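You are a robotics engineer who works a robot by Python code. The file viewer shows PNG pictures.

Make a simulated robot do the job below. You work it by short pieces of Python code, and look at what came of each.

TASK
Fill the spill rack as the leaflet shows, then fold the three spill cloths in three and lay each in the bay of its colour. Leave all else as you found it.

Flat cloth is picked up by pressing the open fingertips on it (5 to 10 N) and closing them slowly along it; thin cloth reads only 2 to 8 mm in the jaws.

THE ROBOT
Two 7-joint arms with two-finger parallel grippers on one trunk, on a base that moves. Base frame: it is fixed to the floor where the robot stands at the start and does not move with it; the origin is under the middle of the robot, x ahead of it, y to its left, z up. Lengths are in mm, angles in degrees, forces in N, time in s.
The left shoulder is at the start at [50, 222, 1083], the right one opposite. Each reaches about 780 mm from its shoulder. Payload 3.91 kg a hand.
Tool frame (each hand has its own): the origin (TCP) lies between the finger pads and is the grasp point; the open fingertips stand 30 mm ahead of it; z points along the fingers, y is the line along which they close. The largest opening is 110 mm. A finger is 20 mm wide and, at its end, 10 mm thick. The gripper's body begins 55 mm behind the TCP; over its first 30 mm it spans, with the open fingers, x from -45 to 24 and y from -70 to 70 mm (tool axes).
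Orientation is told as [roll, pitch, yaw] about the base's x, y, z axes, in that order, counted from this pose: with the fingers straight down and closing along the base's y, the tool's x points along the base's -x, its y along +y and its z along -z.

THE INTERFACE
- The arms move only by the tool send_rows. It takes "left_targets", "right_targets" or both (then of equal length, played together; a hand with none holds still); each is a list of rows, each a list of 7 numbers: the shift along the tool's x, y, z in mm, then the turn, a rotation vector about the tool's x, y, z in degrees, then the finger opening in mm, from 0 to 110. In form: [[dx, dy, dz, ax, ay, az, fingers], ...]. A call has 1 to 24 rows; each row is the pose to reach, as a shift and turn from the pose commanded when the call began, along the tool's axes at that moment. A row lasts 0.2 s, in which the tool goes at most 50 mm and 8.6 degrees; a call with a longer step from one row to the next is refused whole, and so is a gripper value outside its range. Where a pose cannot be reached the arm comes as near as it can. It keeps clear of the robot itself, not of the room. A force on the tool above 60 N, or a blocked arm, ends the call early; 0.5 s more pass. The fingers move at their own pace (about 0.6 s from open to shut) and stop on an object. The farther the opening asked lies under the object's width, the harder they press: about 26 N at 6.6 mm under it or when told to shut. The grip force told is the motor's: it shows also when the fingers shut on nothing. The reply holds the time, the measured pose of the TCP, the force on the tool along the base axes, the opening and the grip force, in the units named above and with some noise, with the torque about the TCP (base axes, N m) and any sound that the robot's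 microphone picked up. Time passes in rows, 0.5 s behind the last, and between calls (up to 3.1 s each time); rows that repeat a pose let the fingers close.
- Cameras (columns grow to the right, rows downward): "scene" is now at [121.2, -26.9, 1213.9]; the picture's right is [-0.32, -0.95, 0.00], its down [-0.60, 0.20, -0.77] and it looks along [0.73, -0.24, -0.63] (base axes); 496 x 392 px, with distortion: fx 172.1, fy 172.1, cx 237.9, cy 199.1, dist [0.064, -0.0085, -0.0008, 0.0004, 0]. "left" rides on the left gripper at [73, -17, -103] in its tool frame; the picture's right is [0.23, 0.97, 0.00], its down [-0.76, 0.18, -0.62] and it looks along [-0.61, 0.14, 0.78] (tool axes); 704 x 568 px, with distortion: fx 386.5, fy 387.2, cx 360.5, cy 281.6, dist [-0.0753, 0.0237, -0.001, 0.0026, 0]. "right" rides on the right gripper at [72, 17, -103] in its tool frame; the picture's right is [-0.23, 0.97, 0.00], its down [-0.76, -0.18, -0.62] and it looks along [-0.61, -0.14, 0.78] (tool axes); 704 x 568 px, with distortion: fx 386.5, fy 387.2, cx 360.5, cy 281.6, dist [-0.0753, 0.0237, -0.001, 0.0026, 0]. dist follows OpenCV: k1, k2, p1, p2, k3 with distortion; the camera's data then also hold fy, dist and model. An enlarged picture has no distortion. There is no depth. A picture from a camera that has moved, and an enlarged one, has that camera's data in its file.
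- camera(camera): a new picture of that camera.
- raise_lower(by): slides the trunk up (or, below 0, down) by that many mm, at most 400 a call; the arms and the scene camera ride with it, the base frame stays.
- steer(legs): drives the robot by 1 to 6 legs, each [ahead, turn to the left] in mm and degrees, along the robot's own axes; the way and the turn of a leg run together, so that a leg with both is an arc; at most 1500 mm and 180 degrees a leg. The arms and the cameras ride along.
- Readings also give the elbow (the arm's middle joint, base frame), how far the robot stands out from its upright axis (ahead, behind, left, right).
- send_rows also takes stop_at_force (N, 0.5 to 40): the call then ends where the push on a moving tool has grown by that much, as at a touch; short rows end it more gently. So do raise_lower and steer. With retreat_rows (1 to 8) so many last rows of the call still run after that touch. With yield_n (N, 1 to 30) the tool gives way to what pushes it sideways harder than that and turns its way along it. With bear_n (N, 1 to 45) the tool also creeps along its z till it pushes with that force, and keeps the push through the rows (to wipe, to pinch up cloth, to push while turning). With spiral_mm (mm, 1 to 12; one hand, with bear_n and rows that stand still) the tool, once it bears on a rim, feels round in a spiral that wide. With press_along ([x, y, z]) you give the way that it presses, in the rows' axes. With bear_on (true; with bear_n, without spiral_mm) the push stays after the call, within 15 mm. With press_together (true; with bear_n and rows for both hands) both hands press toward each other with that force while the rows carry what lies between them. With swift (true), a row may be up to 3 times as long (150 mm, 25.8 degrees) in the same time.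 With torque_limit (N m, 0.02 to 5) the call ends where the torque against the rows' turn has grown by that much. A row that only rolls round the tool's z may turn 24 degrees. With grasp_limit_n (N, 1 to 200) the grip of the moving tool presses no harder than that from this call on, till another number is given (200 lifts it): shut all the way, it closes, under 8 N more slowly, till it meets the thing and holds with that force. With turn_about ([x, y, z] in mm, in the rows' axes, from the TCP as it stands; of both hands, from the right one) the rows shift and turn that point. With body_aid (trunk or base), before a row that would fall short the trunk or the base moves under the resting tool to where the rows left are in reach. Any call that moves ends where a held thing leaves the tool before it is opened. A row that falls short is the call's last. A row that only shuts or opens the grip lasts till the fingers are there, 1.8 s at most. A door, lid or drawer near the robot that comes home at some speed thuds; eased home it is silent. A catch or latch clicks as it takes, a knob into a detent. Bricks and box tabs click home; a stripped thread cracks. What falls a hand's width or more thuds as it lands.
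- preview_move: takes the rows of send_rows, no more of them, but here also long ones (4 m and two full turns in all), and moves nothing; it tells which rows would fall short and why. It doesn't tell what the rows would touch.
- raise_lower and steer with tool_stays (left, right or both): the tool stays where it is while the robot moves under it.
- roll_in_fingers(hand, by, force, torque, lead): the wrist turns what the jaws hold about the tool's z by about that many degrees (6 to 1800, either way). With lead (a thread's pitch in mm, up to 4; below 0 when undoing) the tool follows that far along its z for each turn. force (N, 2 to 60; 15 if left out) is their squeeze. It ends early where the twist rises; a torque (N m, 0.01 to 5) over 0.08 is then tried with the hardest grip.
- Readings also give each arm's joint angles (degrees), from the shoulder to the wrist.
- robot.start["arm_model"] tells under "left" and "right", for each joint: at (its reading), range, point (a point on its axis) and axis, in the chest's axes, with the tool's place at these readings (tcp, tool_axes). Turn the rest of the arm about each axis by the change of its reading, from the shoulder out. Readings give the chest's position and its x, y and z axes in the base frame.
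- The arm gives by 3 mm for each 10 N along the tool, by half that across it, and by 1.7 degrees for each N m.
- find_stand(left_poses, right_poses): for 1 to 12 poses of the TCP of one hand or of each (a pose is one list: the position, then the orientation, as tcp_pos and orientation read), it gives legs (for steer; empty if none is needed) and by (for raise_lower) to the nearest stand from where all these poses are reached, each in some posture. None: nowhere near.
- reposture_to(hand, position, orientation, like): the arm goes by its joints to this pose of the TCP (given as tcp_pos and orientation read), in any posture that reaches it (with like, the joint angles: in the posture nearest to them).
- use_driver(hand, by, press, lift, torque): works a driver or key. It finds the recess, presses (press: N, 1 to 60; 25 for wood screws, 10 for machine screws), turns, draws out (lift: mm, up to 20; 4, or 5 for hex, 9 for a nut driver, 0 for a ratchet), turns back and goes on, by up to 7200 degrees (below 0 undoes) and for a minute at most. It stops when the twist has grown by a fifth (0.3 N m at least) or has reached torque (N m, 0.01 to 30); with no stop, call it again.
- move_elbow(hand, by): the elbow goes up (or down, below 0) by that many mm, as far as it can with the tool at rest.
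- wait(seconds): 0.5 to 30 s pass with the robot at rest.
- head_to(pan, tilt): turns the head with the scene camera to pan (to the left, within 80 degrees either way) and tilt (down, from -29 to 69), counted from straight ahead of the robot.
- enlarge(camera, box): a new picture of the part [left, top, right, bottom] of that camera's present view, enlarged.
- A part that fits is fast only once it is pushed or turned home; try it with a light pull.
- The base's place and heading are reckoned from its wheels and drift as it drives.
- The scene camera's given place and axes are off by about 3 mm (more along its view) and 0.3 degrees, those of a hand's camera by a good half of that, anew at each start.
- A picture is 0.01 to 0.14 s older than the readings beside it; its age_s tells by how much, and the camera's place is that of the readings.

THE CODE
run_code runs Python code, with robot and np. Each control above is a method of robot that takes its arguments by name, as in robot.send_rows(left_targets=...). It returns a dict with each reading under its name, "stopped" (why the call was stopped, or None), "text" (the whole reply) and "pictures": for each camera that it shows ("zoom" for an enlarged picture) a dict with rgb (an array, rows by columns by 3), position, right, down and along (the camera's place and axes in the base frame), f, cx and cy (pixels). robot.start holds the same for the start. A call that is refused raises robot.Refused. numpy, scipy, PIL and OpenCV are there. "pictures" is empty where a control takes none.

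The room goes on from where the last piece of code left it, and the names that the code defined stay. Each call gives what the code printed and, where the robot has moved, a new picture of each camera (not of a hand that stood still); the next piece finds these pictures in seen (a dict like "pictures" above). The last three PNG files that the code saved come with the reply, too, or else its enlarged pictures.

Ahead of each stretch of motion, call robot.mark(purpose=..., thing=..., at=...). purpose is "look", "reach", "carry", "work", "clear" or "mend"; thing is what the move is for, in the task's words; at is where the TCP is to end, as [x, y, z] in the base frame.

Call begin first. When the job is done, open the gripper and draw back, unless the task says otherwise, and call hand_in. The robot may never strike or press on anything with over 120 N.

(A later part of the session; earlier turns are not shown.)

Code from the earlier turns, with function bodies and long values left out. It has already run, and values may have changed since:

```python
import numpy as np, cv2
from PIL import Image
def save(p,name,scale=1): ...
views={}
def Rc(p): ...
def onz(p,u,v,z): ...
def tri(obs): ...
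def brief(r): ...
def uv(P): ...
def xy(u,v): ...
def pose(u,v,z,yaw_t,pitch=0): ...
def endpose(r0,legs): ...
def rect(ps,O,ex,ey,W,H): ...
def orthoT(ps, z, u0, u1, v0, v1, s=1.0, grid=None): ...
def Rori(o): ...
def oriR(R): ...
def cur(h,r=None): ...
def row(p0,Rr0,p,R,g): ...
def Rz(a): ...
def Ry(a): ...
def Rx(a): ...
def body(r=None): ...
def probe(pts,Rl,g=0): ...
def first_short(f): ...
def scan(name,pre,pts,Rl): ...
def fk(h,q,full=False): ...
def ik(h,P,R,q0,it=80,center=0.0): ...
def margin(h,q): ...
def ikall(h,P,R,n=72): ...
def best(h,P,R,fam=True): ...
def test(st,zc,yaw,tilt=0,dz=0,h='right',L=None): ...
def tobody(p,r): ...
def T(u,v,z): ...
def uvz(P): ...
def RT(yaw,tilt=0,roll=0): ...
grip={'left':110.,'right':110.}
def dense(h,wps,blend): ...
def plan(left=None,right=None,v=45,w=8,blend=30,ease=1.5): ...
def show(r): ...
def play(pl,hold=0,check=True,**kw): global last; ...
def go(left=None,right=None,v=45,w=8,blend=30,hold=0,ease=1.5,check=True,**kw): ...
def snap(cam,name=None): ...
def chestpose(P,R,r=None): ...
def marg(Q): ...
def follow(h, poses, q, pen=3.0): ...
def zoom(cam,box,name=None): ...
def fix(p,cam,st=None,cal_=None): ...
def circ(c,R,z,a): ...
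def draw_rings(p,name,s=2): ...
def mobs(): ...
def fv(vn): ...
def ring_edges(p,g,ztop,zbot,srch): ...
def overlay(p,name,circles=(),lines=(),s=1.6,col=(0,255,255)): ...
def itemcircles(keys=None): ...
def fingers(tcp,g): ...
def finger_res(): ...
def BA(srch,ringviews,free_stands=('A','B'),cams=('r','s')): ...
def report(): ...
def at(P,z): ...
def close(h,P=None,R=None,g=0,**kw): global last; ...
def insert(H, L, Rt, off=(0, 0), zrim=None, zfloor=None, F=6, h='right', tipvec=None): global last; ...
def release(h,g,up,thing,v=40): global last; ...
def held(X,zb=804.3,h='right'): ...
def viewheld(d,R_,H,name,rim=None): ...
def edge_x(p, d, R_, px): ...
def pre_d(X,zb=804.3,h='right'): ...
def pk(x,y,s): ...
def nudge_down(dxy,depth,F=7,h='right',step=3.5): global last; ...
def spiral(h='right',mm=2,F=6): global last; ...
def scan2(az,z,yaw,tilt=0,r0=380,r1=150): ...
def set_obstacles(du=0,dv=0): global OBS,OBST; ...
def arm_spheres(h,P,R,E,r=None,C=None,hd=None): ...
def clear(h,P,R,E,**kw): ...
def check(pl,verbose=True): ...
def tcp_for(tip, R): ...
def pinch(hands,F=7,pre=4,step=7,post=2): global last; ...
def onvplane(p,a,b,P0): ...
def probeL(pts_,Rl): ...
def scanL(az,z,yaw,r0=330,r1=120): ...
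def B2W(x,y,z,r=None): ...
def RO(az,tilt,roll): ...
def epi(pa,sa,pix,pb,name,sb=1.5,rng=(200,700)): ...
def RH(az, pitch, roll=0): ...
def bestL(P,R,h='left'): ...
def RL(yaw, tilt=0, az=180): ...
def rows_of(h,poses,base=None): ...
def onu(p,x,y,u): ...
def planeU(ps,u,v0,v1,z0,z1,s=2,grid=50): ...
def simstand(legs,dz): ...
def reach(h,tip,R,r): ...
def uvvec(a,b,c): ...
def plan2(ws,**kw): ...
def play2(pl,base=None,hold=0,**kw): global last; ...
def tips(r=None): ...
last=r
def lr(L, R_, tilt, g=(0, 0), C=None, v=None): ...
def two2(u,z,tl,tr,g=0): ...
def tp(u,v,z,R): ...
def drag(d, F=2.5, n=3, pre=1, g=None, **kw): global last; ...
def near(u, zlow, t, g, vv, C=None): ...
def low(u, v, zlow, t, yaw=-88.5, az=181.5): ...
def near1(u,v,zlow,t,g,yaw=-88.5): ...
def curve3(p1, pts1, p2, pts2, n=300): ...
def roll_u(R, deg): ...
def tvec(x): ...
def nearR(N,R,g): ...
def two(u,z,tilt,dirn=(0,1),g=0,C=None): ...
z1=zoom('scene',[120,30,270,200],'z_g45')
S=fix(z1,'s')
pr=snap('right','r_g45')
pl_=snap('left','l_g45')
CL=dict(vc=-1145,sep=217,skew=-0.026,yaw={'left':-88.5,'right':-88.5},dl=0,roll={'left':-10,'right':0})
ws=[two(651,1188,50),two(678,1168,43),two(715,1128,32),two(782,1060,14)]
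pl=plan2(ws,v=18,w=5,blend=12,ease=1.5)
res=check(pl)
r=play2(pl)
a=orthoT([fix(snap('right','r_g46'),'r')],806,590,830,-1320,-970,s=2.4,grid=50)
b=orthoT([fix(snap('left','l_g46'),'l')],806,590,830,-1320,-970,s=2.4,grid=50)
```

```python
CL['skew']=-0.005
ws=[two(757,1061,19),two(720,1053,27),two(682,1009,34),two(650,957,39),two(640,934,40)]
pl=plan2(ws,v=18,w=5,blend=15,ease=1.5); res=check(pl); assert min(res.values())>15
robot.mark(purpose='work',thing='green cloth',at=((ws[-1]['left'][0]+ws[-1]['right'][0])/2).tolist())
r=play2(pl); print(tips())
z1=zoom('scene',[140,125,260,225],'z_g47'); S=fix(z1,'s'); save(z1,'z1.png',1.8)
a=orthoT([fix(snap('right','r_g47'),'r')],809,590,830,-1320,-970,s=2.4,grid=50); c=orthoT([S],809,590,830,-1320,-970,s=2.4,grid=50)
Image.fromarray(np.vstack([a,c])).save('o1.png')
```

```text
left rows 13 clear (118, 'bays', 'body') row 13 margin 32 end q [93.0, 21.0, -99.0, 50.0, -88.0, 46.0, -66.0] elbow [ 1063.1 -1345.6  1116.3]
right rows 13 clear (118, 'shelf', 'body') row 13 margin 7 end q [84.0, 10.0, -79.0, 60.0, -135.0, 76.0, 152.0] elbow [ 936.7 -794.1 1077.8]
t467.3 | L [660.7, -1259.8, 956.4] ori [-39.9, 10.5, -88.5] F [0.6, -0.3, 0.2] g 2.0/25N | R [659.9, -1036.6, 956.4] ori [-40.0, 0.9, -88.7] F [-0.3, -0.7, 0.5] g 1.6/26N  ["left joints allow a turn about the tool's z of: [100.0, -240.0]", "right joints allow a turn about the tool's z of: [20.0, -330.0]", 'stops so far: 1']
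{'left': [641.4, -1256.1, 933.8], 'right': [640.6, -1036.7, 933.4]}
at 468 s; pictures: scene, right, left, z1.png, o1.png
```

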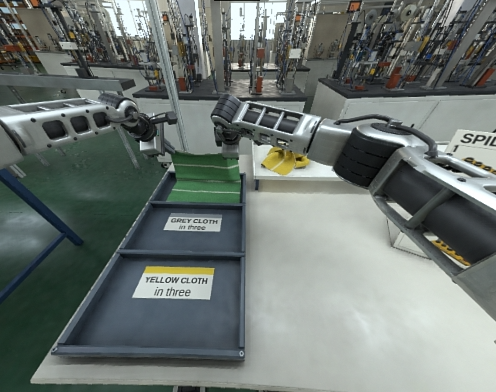

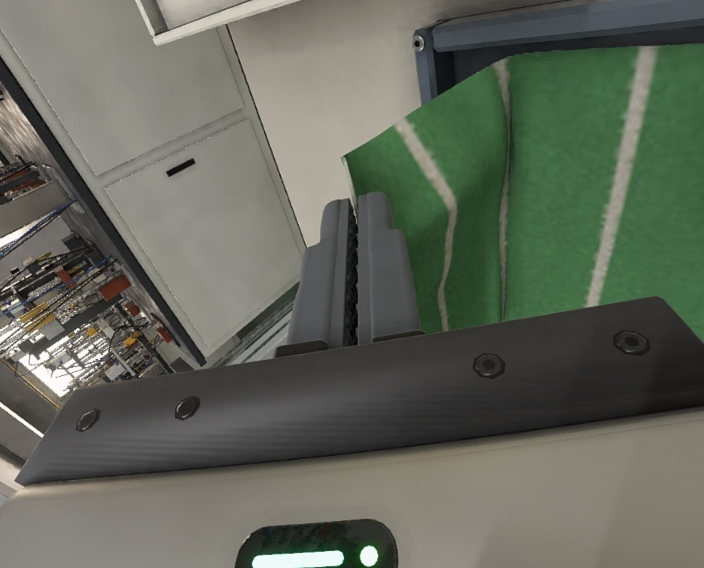

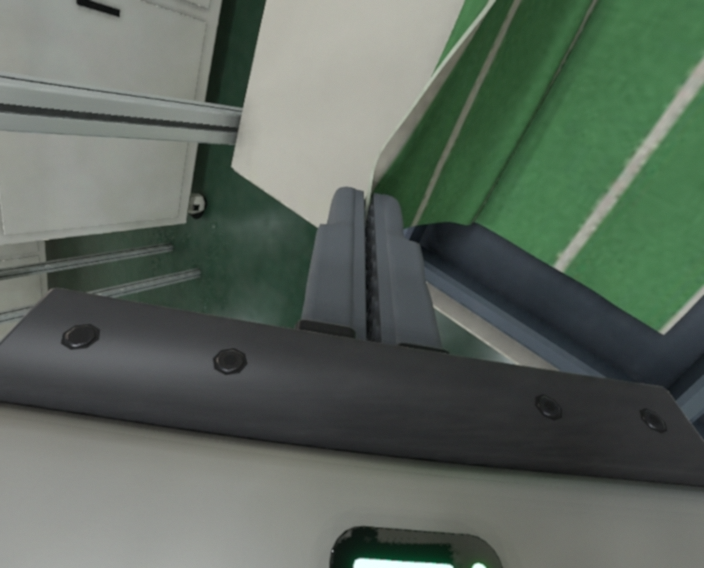

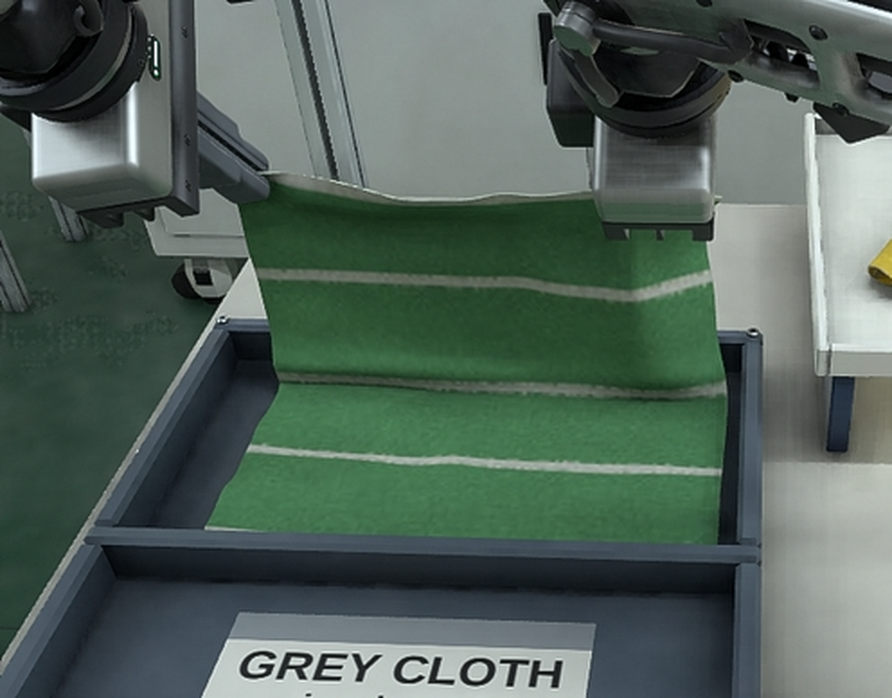

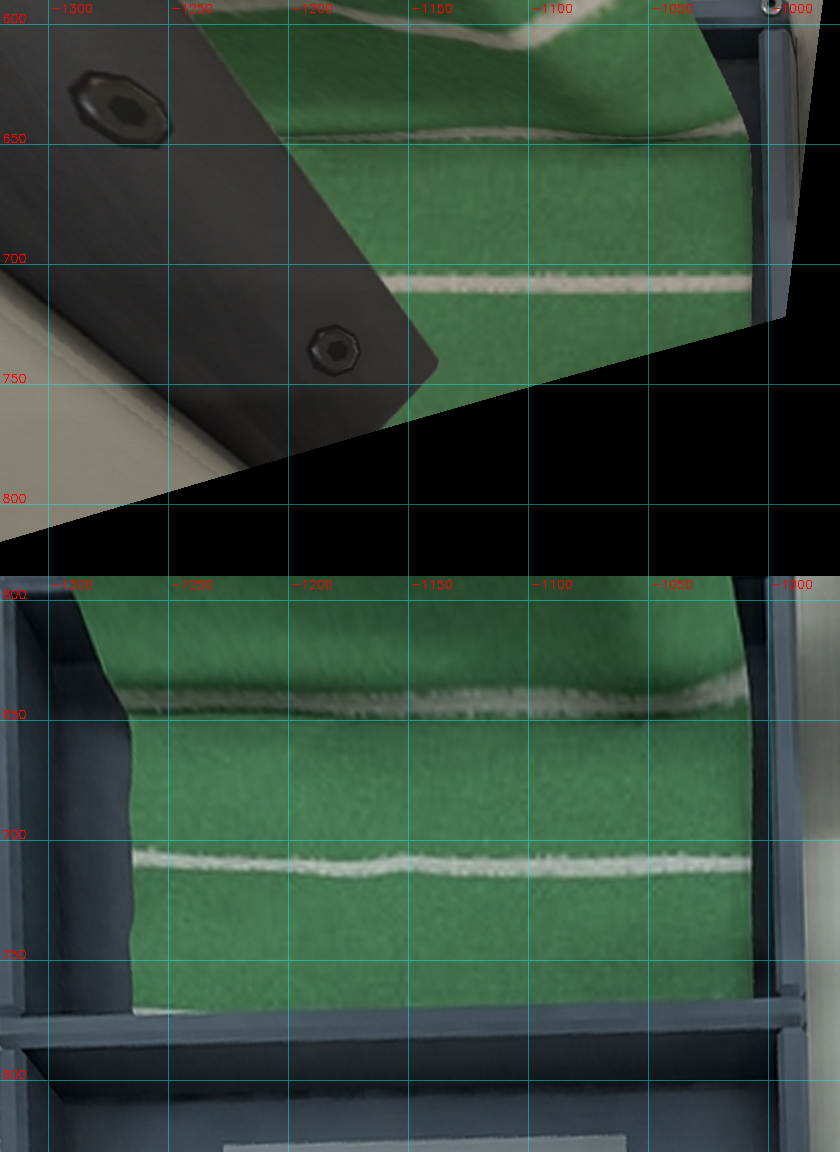

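```python
import inspect
print(CL, tips(), grip)
```

```text
{'vc': -1145, 'sep': 217, 'skew': -0.005, 'yaw': {'left': -88.5, 'right': -88.5}, 'dl': 0, 'roll': {'left': -10, 'right': 0}} {'left': [641.4, -1256.1, 933.8], 'right': [640.6, -1036.7, 933.4]} {'left': 0.0, 'right': 0.0}
at 468 s; pictures: none, as the robot has not moved
```

```python
p=zoom('scene',[140,130,270,225],'zg_a'); save(p,'a.png')
pl_=snap('left','l_a'); pr_=snap('right','r_a'); save(pl_,'b.png'); save(pr_,'c.png')
print(last['left_joint angles'],last['right_joint angles'])
for ws in ([two(690,926,38),two(735,894,34),two(760,856,30),two(767,819,25)],):
    pl=plan2(ws,v=18,w=5,blend=15); print(check(pl))
```

```text
[94.8, 21.4, -101.5, 50.7, -85.9, 44.6, -65.4] [87.2, 10.4, -84.4, 60.8, -130.9, 74.7, 154.3]
left rows 12 clear (29, 'bays', 'body') row 12 margin 40 end q [90.0, 36.0, -107.0, 78.0, -92.0, 47.0, -53.0] elbow [ 1110.  -1408.8  1095.6]
right rows 12 clear (52, 'bays', 'body') row 12 margin 4 end q [75.0, 16.0, -84.0, 82.0, -129.0, 84.0, 167.0] elbow [ 944.4 -760.2 1025.6]
{'left': 29, 'right': 52}
at 468 s; pictures: a.png, b.png, c.png
```

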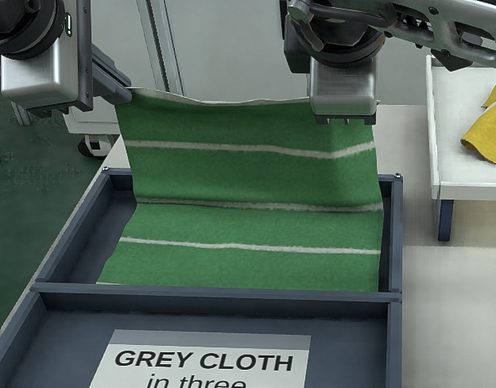

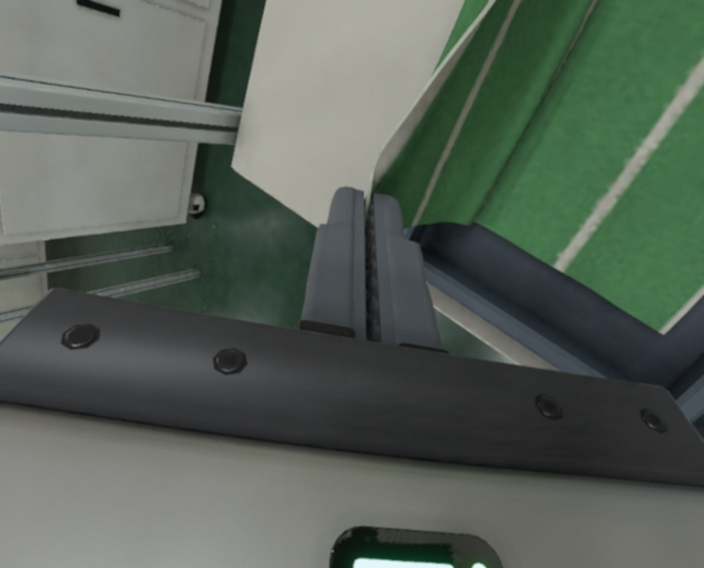

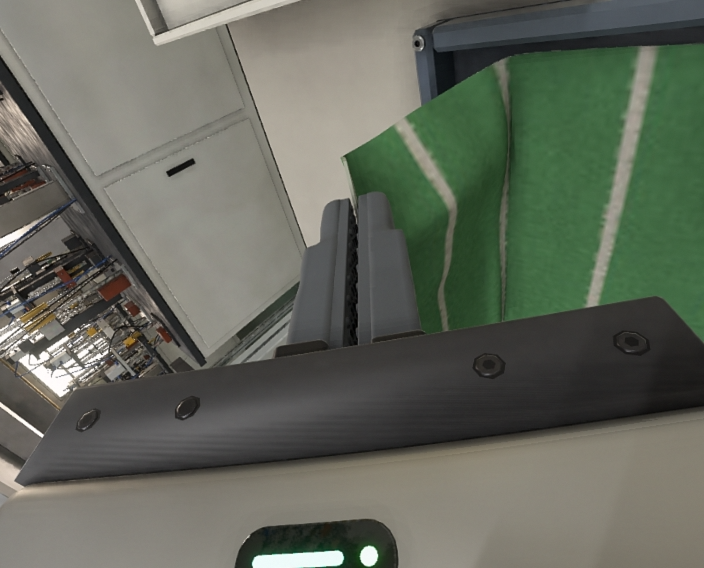

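```python
ws=[two(690,926,38),two(733,896,34),two(757,860,30),two(767,823,25)]
pl=plan2(ws,v=18,w=5,blend=15); print(check(pl))
robot.mark(purpose='work',thing='green cloth',at=ws[-1]['right'][0].tolist())
r=play2(pl); print(tips())
p=zoom('scene',[150,150,260,225],'zg_b'); save(p,'a.png')
```

```text
left rows 11 clear (33, 'bays', 'body') row 11 margin 40 end q [91.0, 36.0, -107.0, 79.0, -92.0, 48.0, -53.0] elbow [ 1110.4 -1409.2  1097.8]
right rows 11 clear (55, 'bays', 'body') row 11 margin 4 end q [76.0, 16.0, -86.0, 82.0, -127.0, 83.0, 167.0] elbow [ 942.4 -759.7 1033.8]
{'left': 33, 'right': 55}
t470.5 | L [781.7, -1257.1, 850.1] ori [-24.9, 10.8, -88.9] F [0.1, 0.7, 0.4] g 2.0/25N | R [779.2, -1035.3, 849.8] ori [-25.2, 0.7, -88.6] F [0.6, -0.3, 0.2] g 1.6/26N  ["left joints allow a turn about the tool's z of: [110.0, -220.0]", "right joints allow a turn about the tool's z of: [30.0, -350.0]", 'stops so far: 1']
{'left': [768.9, -1252.3, 823.4], 'right': [766.4, -1035.3, 822.7]}
at 470 s; pictures: scene, right, left, a.png
```

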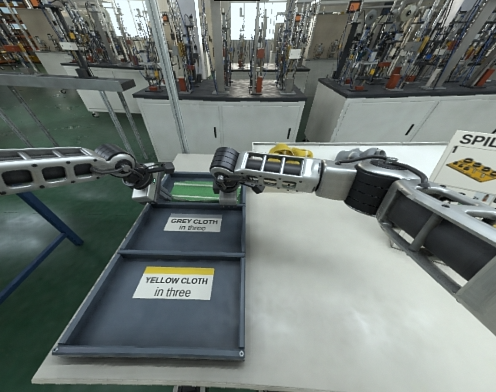

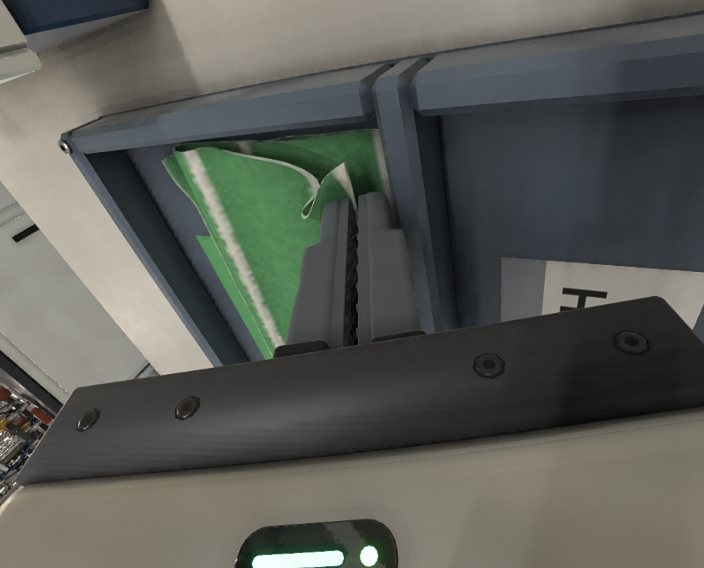

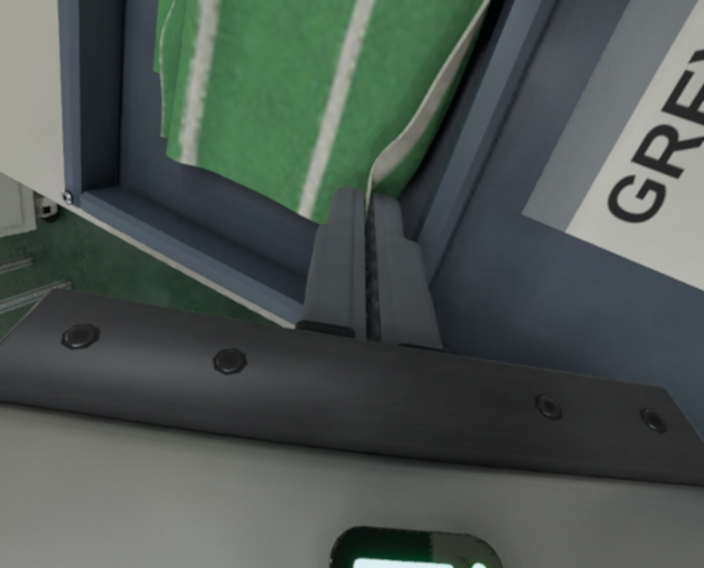

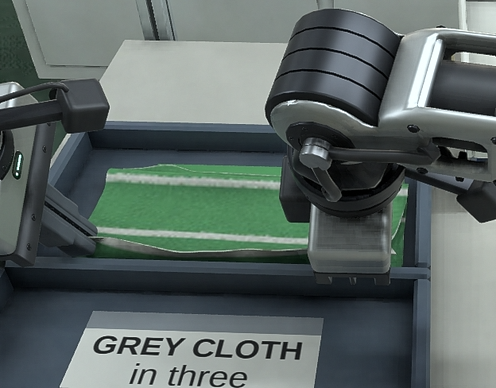

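```python
p=zoom('right',[150,100,420,300],'zr_b'); save(p,'a.png')
p=zoom('left',[280,0,560,240],'zl_b'); save(p,'b.png')
p=zoom('scene',[158,165,250,212],'zg_c'); save(p,'c.png',1.6)
```

```text
at 470 s; pictures: a.png, b.png, c.png
```

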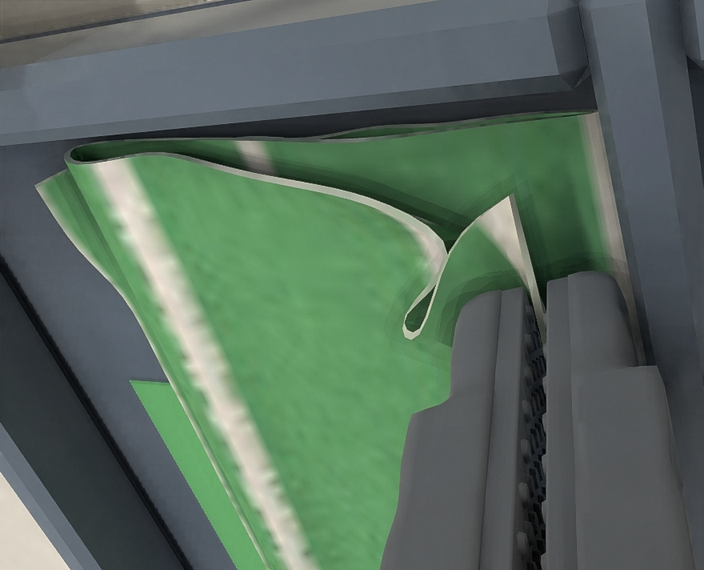

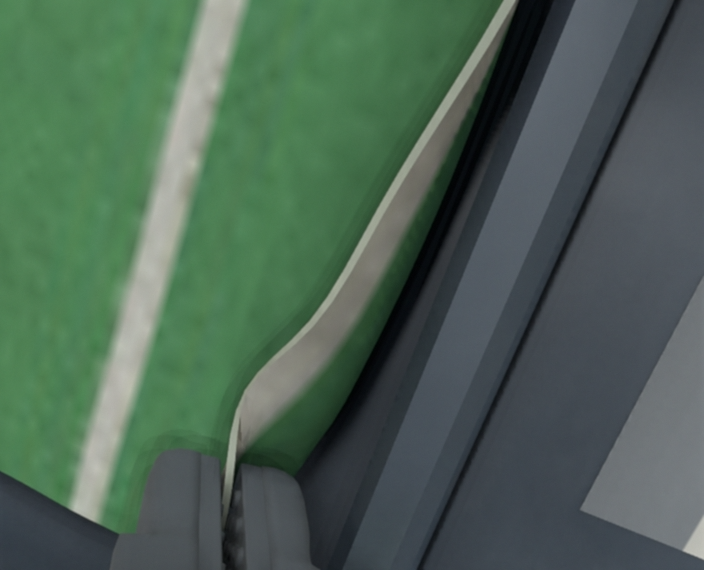

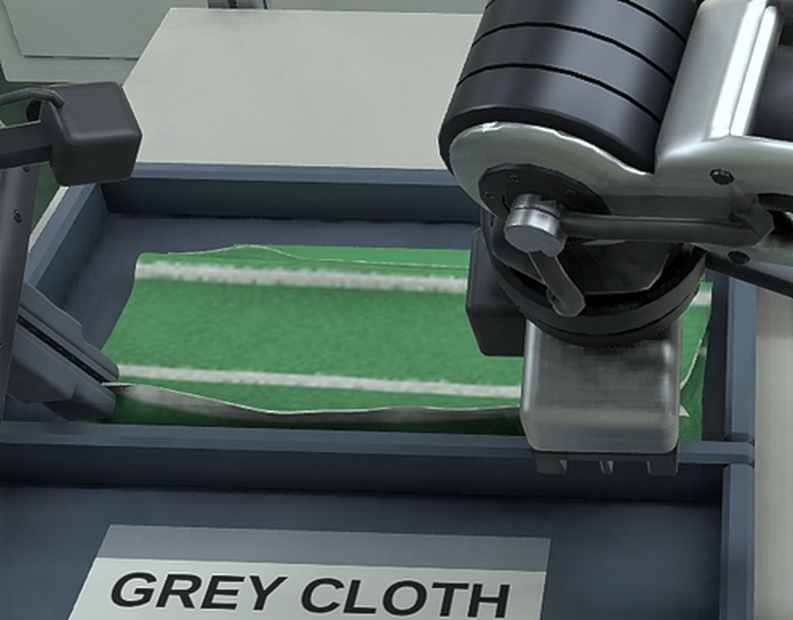

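```python
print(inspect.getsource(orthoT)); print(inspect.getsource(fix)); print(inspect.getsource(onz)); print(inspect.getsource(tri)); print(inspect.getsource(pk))
pr_=snap('right','r_b'); pl_=snap('left','l_b')
im=orthoT([fix(views['zg_c'],'s')],811,610,810,-1300,-980,3,20); 
print(type(im))
```

```text
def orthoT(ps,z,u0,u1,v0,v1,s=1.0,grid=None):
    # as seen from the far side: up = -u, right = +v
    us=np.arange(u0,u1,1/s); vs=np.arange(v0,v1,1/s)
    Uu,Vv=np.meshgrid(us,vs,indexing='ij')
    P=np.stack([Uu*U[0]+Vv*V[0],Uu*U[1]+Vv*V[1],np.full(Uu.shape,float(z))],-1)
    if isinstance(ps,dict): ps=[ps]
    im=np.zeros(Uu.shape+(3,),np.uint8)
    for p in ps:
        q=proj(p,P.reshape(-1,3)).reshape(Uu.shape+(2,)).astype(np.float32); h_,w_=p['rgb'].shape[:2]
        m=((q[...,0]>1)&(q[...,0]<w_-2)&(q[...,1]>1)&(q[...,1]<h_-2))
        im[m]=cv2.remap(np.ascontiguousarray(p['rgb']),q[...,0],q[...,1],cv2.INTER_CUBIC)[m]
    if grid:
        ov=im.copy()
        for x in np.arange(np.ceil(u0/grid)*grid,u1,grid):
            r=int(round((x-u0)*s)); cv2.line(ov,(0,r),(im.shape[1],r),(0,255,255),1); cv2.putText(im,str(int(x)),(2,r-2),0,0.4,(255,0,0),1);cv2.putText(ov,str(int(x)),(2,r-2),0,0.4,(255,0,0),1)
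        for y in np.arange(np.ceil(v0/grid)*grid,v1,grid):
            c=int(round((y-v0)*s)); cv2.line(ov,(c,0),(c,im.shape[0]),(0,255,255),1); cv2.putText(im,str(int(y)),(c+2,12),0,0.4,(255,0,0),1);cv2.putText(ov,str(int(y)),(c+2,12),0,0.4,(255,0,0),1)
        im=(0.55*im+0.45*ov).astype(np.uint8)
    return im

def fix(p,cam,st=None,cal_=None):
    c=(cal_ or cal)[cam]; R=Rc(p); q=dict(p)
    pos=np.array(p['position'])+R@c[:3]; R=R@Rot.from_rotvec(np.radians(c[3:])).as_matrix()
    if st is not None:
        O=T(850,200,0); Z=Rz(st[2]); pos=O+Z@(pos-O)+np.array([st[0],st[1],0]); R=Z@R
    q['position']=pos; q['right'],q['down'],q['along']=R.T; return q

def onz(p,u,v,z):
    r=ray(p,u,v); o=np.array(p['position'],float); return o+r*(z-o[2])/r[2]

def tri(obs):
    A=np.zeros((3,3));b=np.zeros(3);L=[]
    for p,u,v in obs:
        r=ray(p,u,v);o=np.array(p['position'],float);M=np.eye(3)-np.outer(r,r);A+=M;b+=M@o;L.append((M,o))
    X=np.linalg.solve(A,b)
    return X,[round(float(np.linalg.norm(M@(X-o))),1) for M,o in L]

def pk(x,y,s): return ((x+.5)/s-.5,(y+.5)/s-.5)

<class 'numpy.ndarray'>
at 470 s; pictures: none, as the robot has not moved
```

```python
for n,(k,c) in enumerate((('zg_c','s'),('r_b','r'),('l_b','l'))):
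    im=orthoT([fix(views[k],c)],811,610,830,-1310,-970,2.6,20); Image.fromarray(im).save('abc'[n]+'.png')
```

```text
at 470 s; pictures: a.png, b.png, c.png
```

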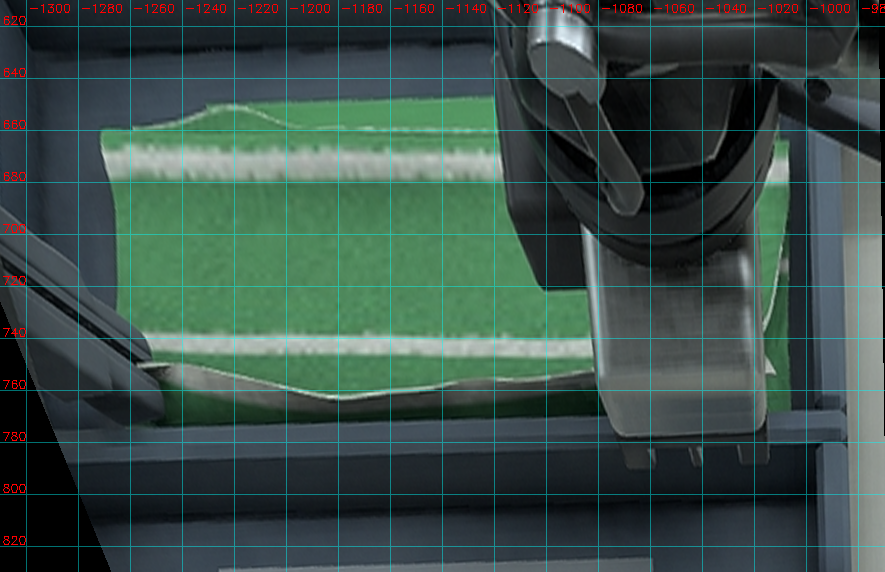

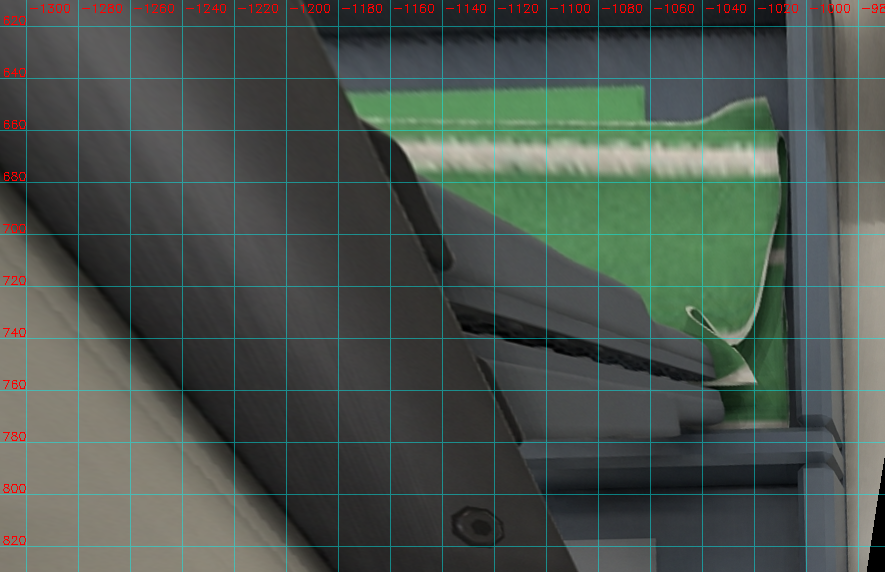

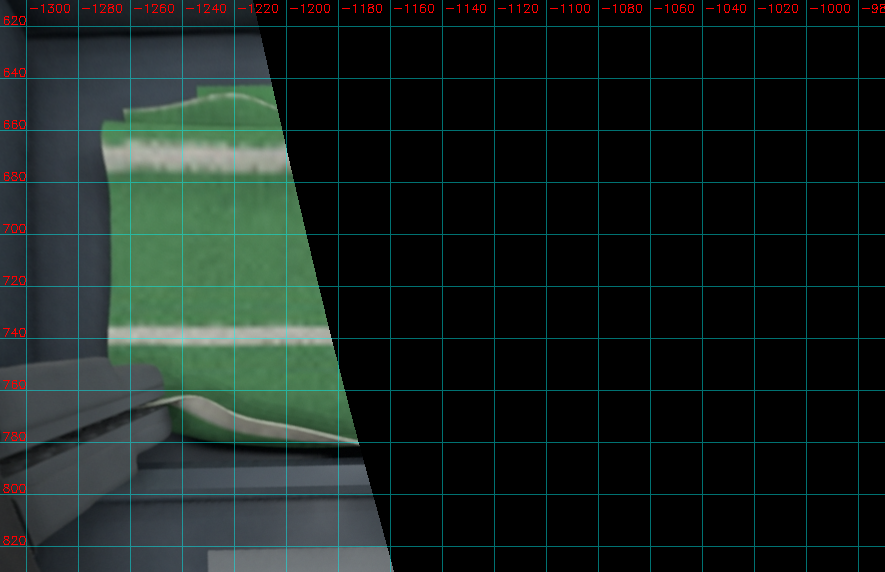

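```python
ws=[two(750,868,28),two(702,924,35),two(662,944,39),two(642,936,40),two(629,921,40)]
pl=plan2(ws,v=20,w=5,blend=14); print(check(pl))
robot.mark(purpose='mend',thing='green cloth',at=ws[-1]['right'][0].tolist())
r=play2(pl); print(tips())
p=zoom('scene',[150,140,260,220],'zg_d'); save(p,'a.png',1.5)
```

```text
left rows 12 clear (41, 'bays', 'body') row 1 margin 36 end q [94.0, 17.0, -104.0, 44.0, -79.0, 43.0, -71.0] elbow [ 1054.5 -1328.2  1115.3]
right rows 12 clear (61, 'bays', 'body') row 1 margin 5 end q [85.0, 9.0, -83.0, 56.0, -132.0, 72.0, 152.0] elbow [ 937.1 -800.7 1079.6]
{'left': 41, 'right': 61}
t473.4 | L [647.4, -1255.1, 941.7] ori [-39.5, 10.8, -88.3] F [0.1, -0.1, 0.4] g 2.0/26N | R [648.2, -1036.8, 945.8] ori [-39.7, 0.7, -88.9] F [-0.6, 0.6, 0.0] g 1.6/26N  ["left joints allow a turn about the tool's z of: [100.0, -250.0]", "right joints allow a turn about the tool's z of: [30.0, -330.0]", 'stops so far: 1']
{'left': [628.2, -1251.3, 919.0], 'right': [629.0, -1036.9, 922.7]}
at 474 s; pictures: scene, right, left, a.png
```

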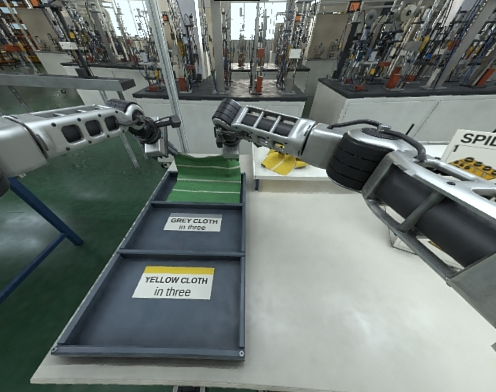

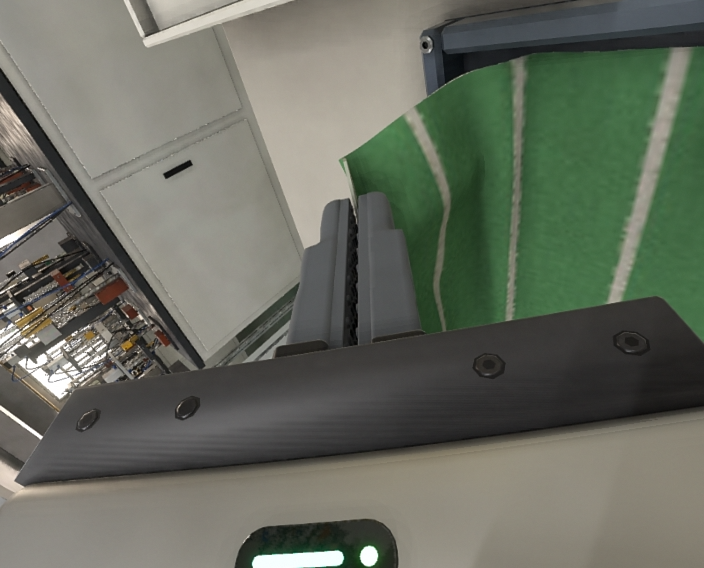

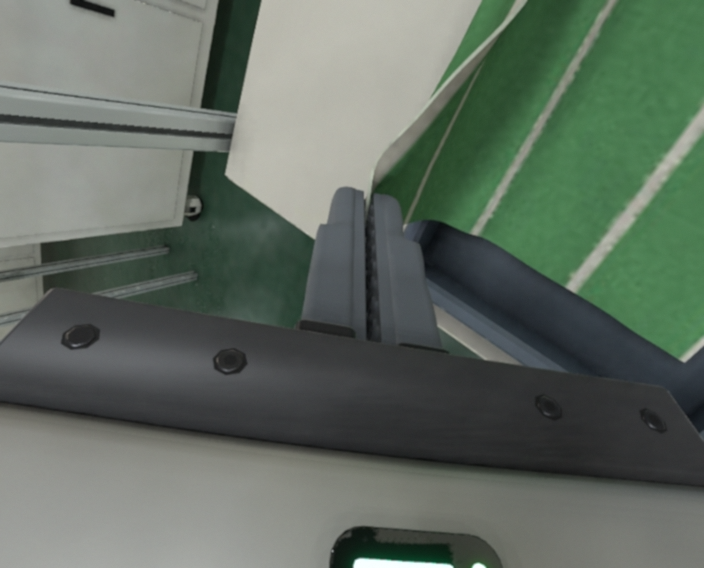

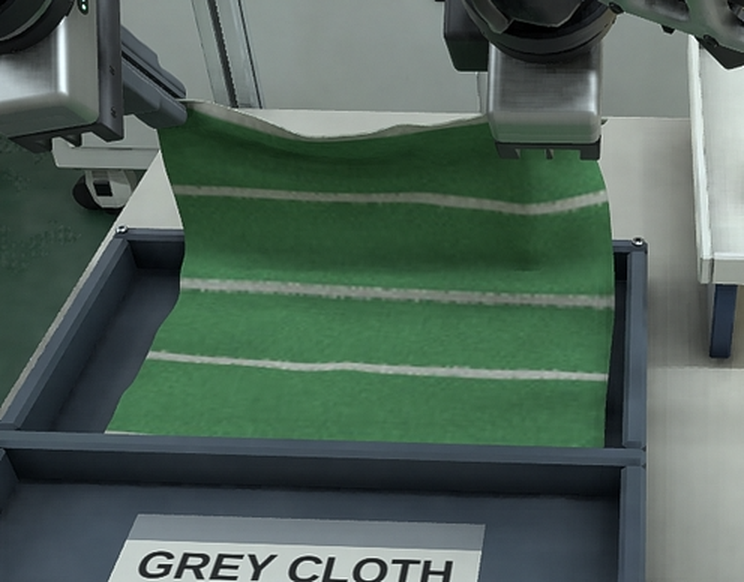

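```python
CL.update(vc=-1146.5,sep=221)
ws=[two(657,919,38),two(696,898,35),two(733,862,30),two(756,835,26),two(764,822,23)]
pl=plan2(ws,v=16,w=5,blend=14); print(check(pl))
robot.mark(purpose='work',thing='green cloth',at=ws[-1]['right'][0].tolist())
r=play2(pl); print(tips())
p=zoom('scene',[158,165,250,212],'zg_e'); save(p,'a.png',1.6)
p=zoom('right',[150,100,420,300],'zr_e'); save(p,'b.png')
```

```text
left rows 12 clear (34, 'bays', 'body') row 12 margin 38 end q [91.0, 35.0, -107.0, 75.0, -88.0, 49.0, -57.0] elbow [ 1105.5 -1403.3  1098. ]
right rows 12 clear (54, 'bays', 'body') row 12 margin 6 end q [77.0, 16.0, -86.0, 80.0, -125.0, 83.0, 165.0] elbow [ 941.6 -762.2 1036.2]
{'left': 34, 'right': 54}
t476.6 | L [775.1, -1264.8, 850.6] ori [-22.6, 10.5, -88.8] F [-0.3, 0.6, 0.3] g 2.0/26N | R [774.5, -1036.4, 849.0] ori [-23.2, 0.6, -88.4] F [-1.0, -0.5, 0.3] g 1.6/26N  ["left joints allow a turn about the tool's z of: [110.0, -230.0]", "right joints allow a turn about the tool's z of: [30.0, -340.0]", 'stops so far: 1']
{'left': [763.5, -1260.0, 823.4], 'right': [762.7, -1036.5, 821.4]}
at 477 s; pictures: scene, right, left, a.png, b.png
```

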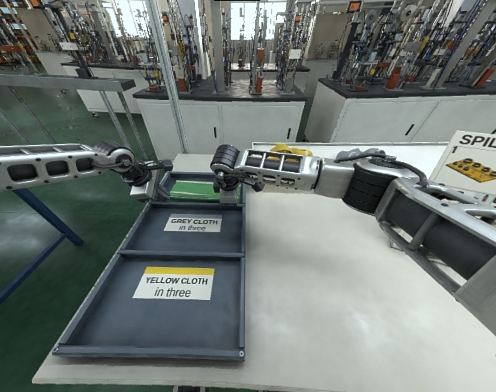

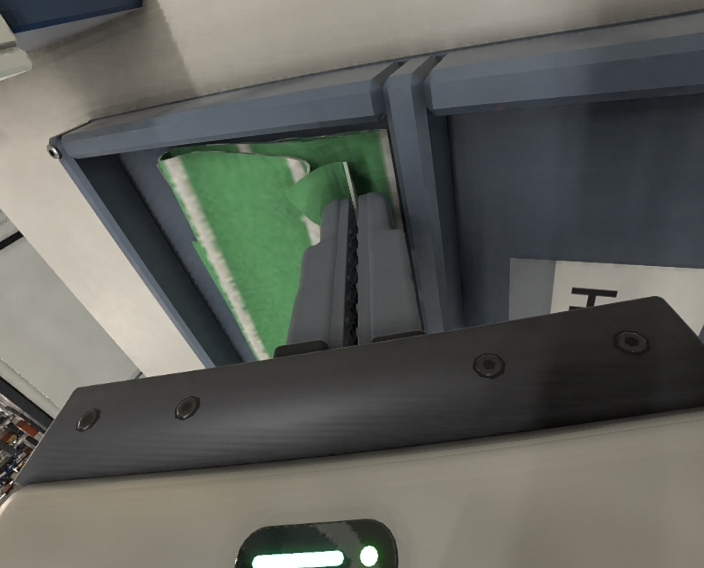

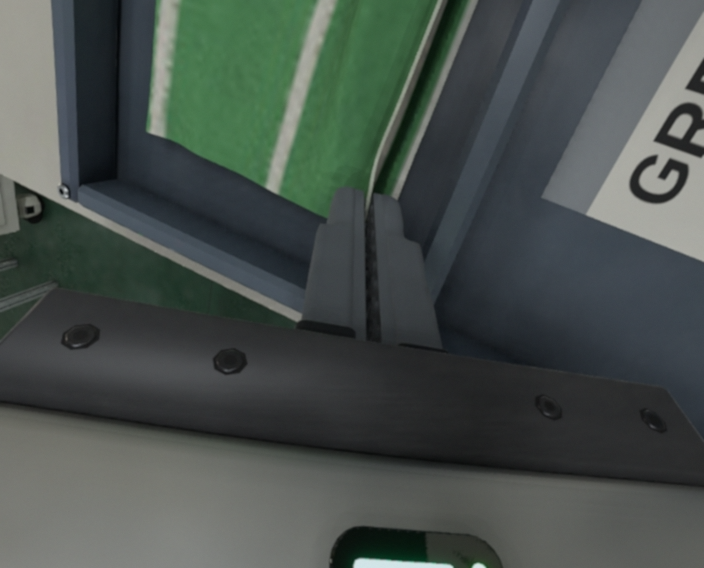

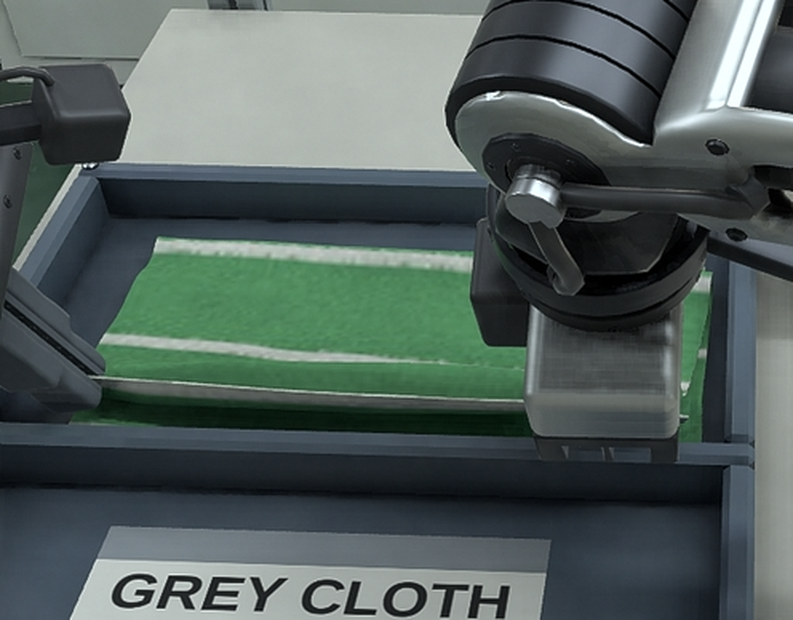

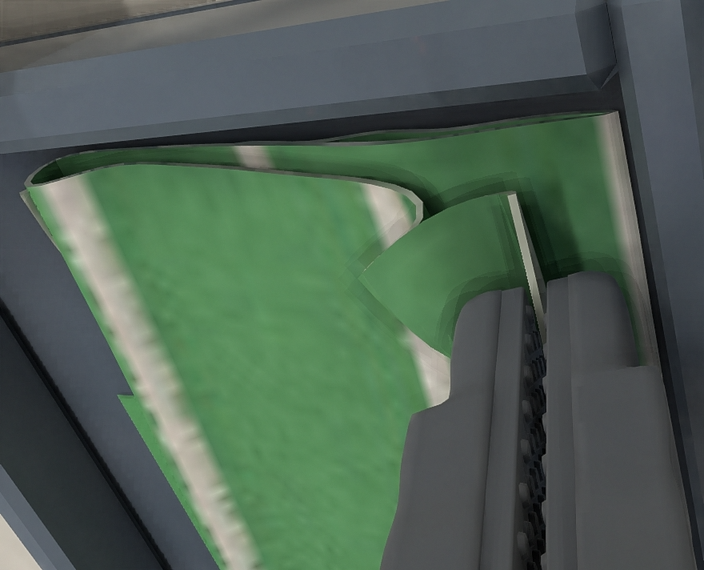

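```python
pr_=snap('right','r_e'); pl_=snap('left','l_e'); p=zoom('scene',[158,165,250,212],'zg_e')
for n,(k,c) in enumerate((('zg_e','s'),('r_e','r'),('l_e','l'))):
    im=orthoT([fix(views[k],c)],812,610,830,-1310,-970,2.6,20); Image.fromarray(im).save('abc'[n]+'.png')
```

```text
at 477 s; pictures: a.png, b.png, c.png
```

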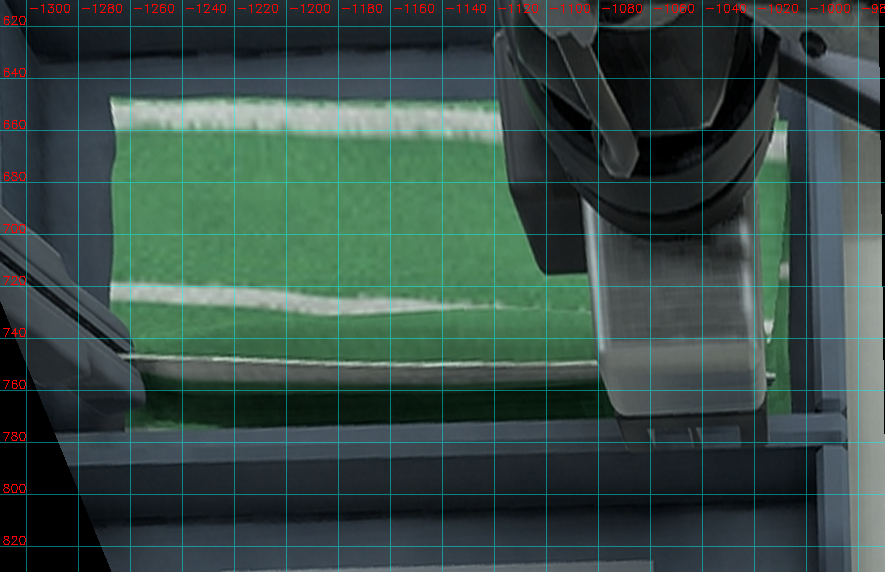

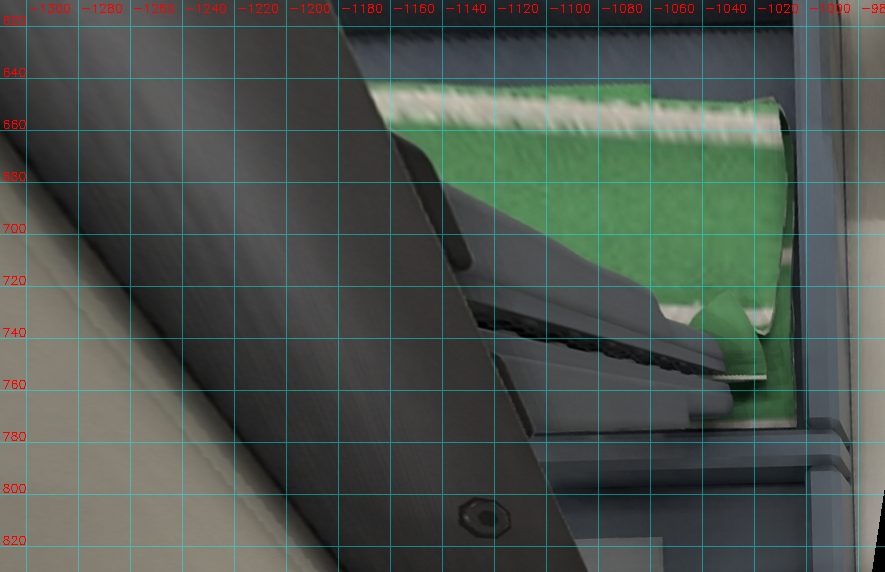

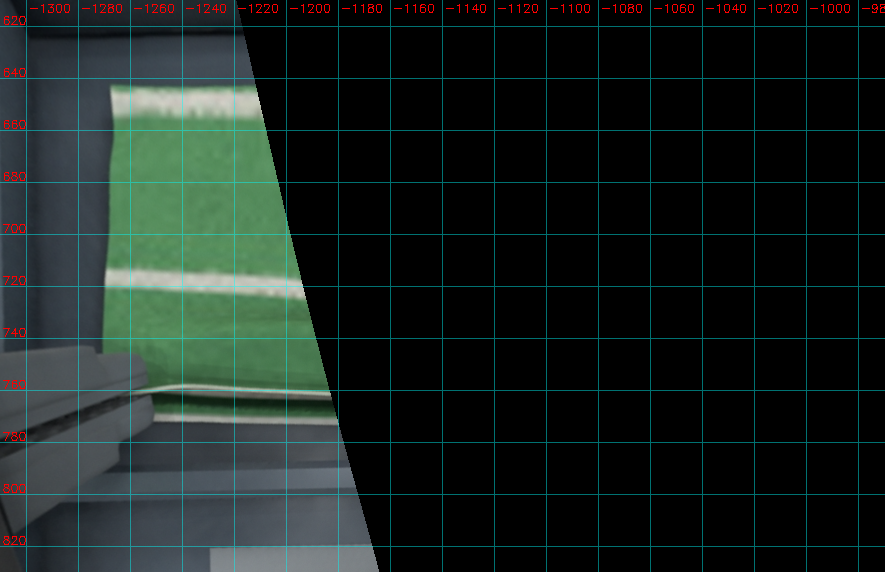

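```python
def two2(L,R_,tilt,g=0,C=None):
    a=two(L[0],L[1],tilt,g=g,C=C); b=two(R_[0],R_[1],tilt,g=g,C=C); return {'left':a['left'],'right':b['right']}
CL.update(vc=-1146,sep=221)
ws=[two2((748,866),(750,872),28),two2((700,915),(704,927),35),two2((655,935),(660,946),39),two2((632,925),(630,926),40),two2((618,911),(608,905),40)]
pl=plan2(ws,v=20,w=5,blend=14); print(check(pl))
robot.mark(purpose='mend',thing='green cloth',at=ws[-1]['right'][0].tolist())
r=play2(pl); print(tips())
p=zoom('scene',[150,140,260,220],'zg_f'); save(p,'a.png',1.5)
```

```text
left rows 13 clear (41, 'bays', 'body') row 1 margin 26 end q [91.0, 13.0, -102.0, 34.0, -77.0, 43.0, -78.0] elbow [ 1046.5 -1308.1  1103.3]
right rows 13 clear (62, 'bays', 'body') row 1 margin 6 end q [84.0, 5.0, -83.0, 46.0, -132.0, 67.0, 147.0] elbow [ 942.1 -820.3 1075.4]
{'left': 41, 'right': 62}
t479.6 | L [639.8, -1259.2, 934.8] ori [-40.0, 10.7, -88.6] F [-0.2, -0.5, -0.5] g 2.0/26N | R [627.5, -1034.5, 926.6] ori [-40.0, 0.5, -89.1] F [-0.9, 0.0, -0.3] g 1.6/26N  ["left joints allow a turn about the tool's z of: [90.0, -250.0]", "right joints allow a turn about the tool's z of: [30.0, -320.0]", 'stops so far: 1']
{'left': [620.4, -1255.5, 912.2], 'right': [608.2, -1034.6, 903.6]}
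at 480 s; pictures: scene, right, left, a.png
```

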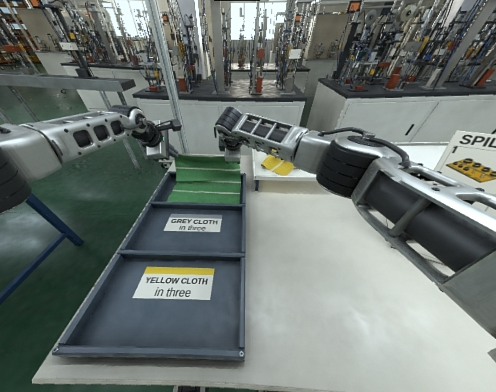

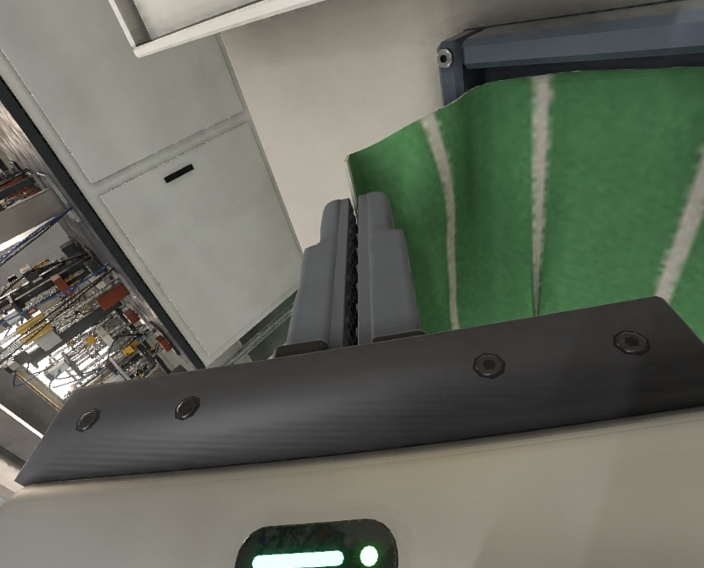

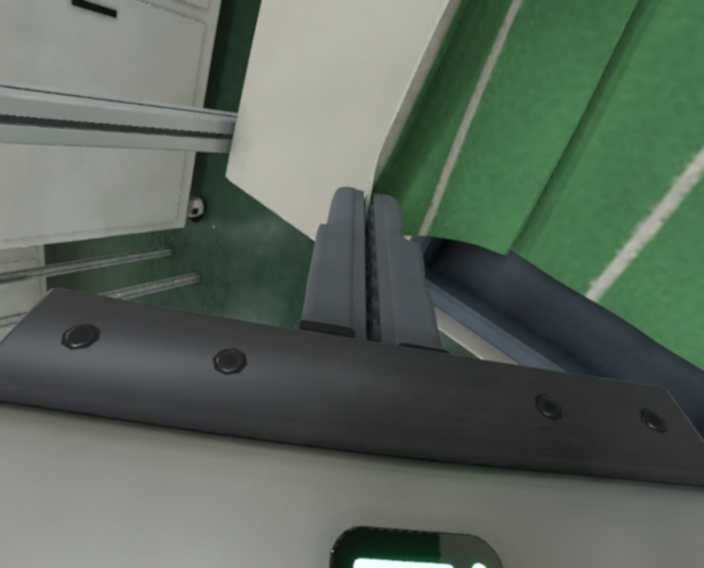

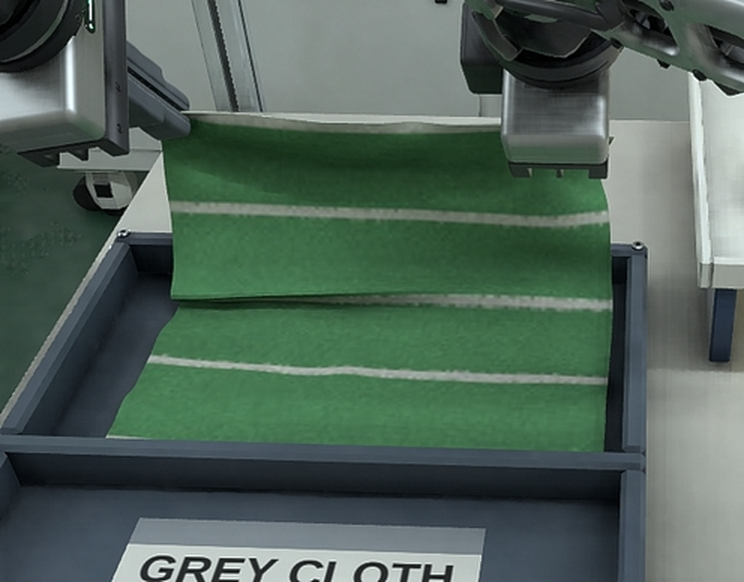

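```python
ws=[two2((652,918),(642,906),38),two2((694,907),(691,903),35),two2((716,886),(716,884),32)]
pl=plan2(ws,v=16,w=5,blend=14); print(check(pl))
robot.mark(purpose='work',thing='green cloth',at=ws[-1]['right'][0].tolist())
r=play2(pl); print(tips())
p=zoom('right',[100,50,450,330],'zr_g'); save(p,'a.png')
p=zoom('left',[130,0,530,320],'zl_g'); save(p,'b.png')
p=zoom('scene',[150,150,260,220],'zg_g'); save(p,'c.png',1.5)
```

```text
left rows 9 clear (83, 'bays', 'body') row 9 margin 32 end q [94.0, 32.0, -103.0, 71.0, -91.0, 48.0, -56.0] elbow [ 1097.9 -1394.   1115.6]
right rows 9 clear (85, 'bays', 'body') row 9 margin 9 end q [82.0, 15.0, -84.0, 76.0, -129.0, 82.0, 163.0] elbow [ 938.2 -766.5 1065.1]
{'left': 83, 'right': 85}
t482.0 | L [731.6, -1262.4, 910.0] ori [-31.7, 10.8, -88.9] F [0.2, -0.6, -0.4] g 2.0/26N | R [729.5, -1034.8, 908.7] ori [-31.8, 0.7, -88.4] F [-0.1, 0.6, 0.9] g 1.6/26N  ["left joints allow a turn about the tool's z of: [110.0, -230.0]", "right joints allow a turn about the tool's z of: [30.0, -340.0]", 'stops so far: 1']
{'left': [715.8, -1257.9, 884.9], 'right': [713.7, -1034.9, 883.2]}
at 482 s; pictures: scene, right, left, a.png, b.png, c.png
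```

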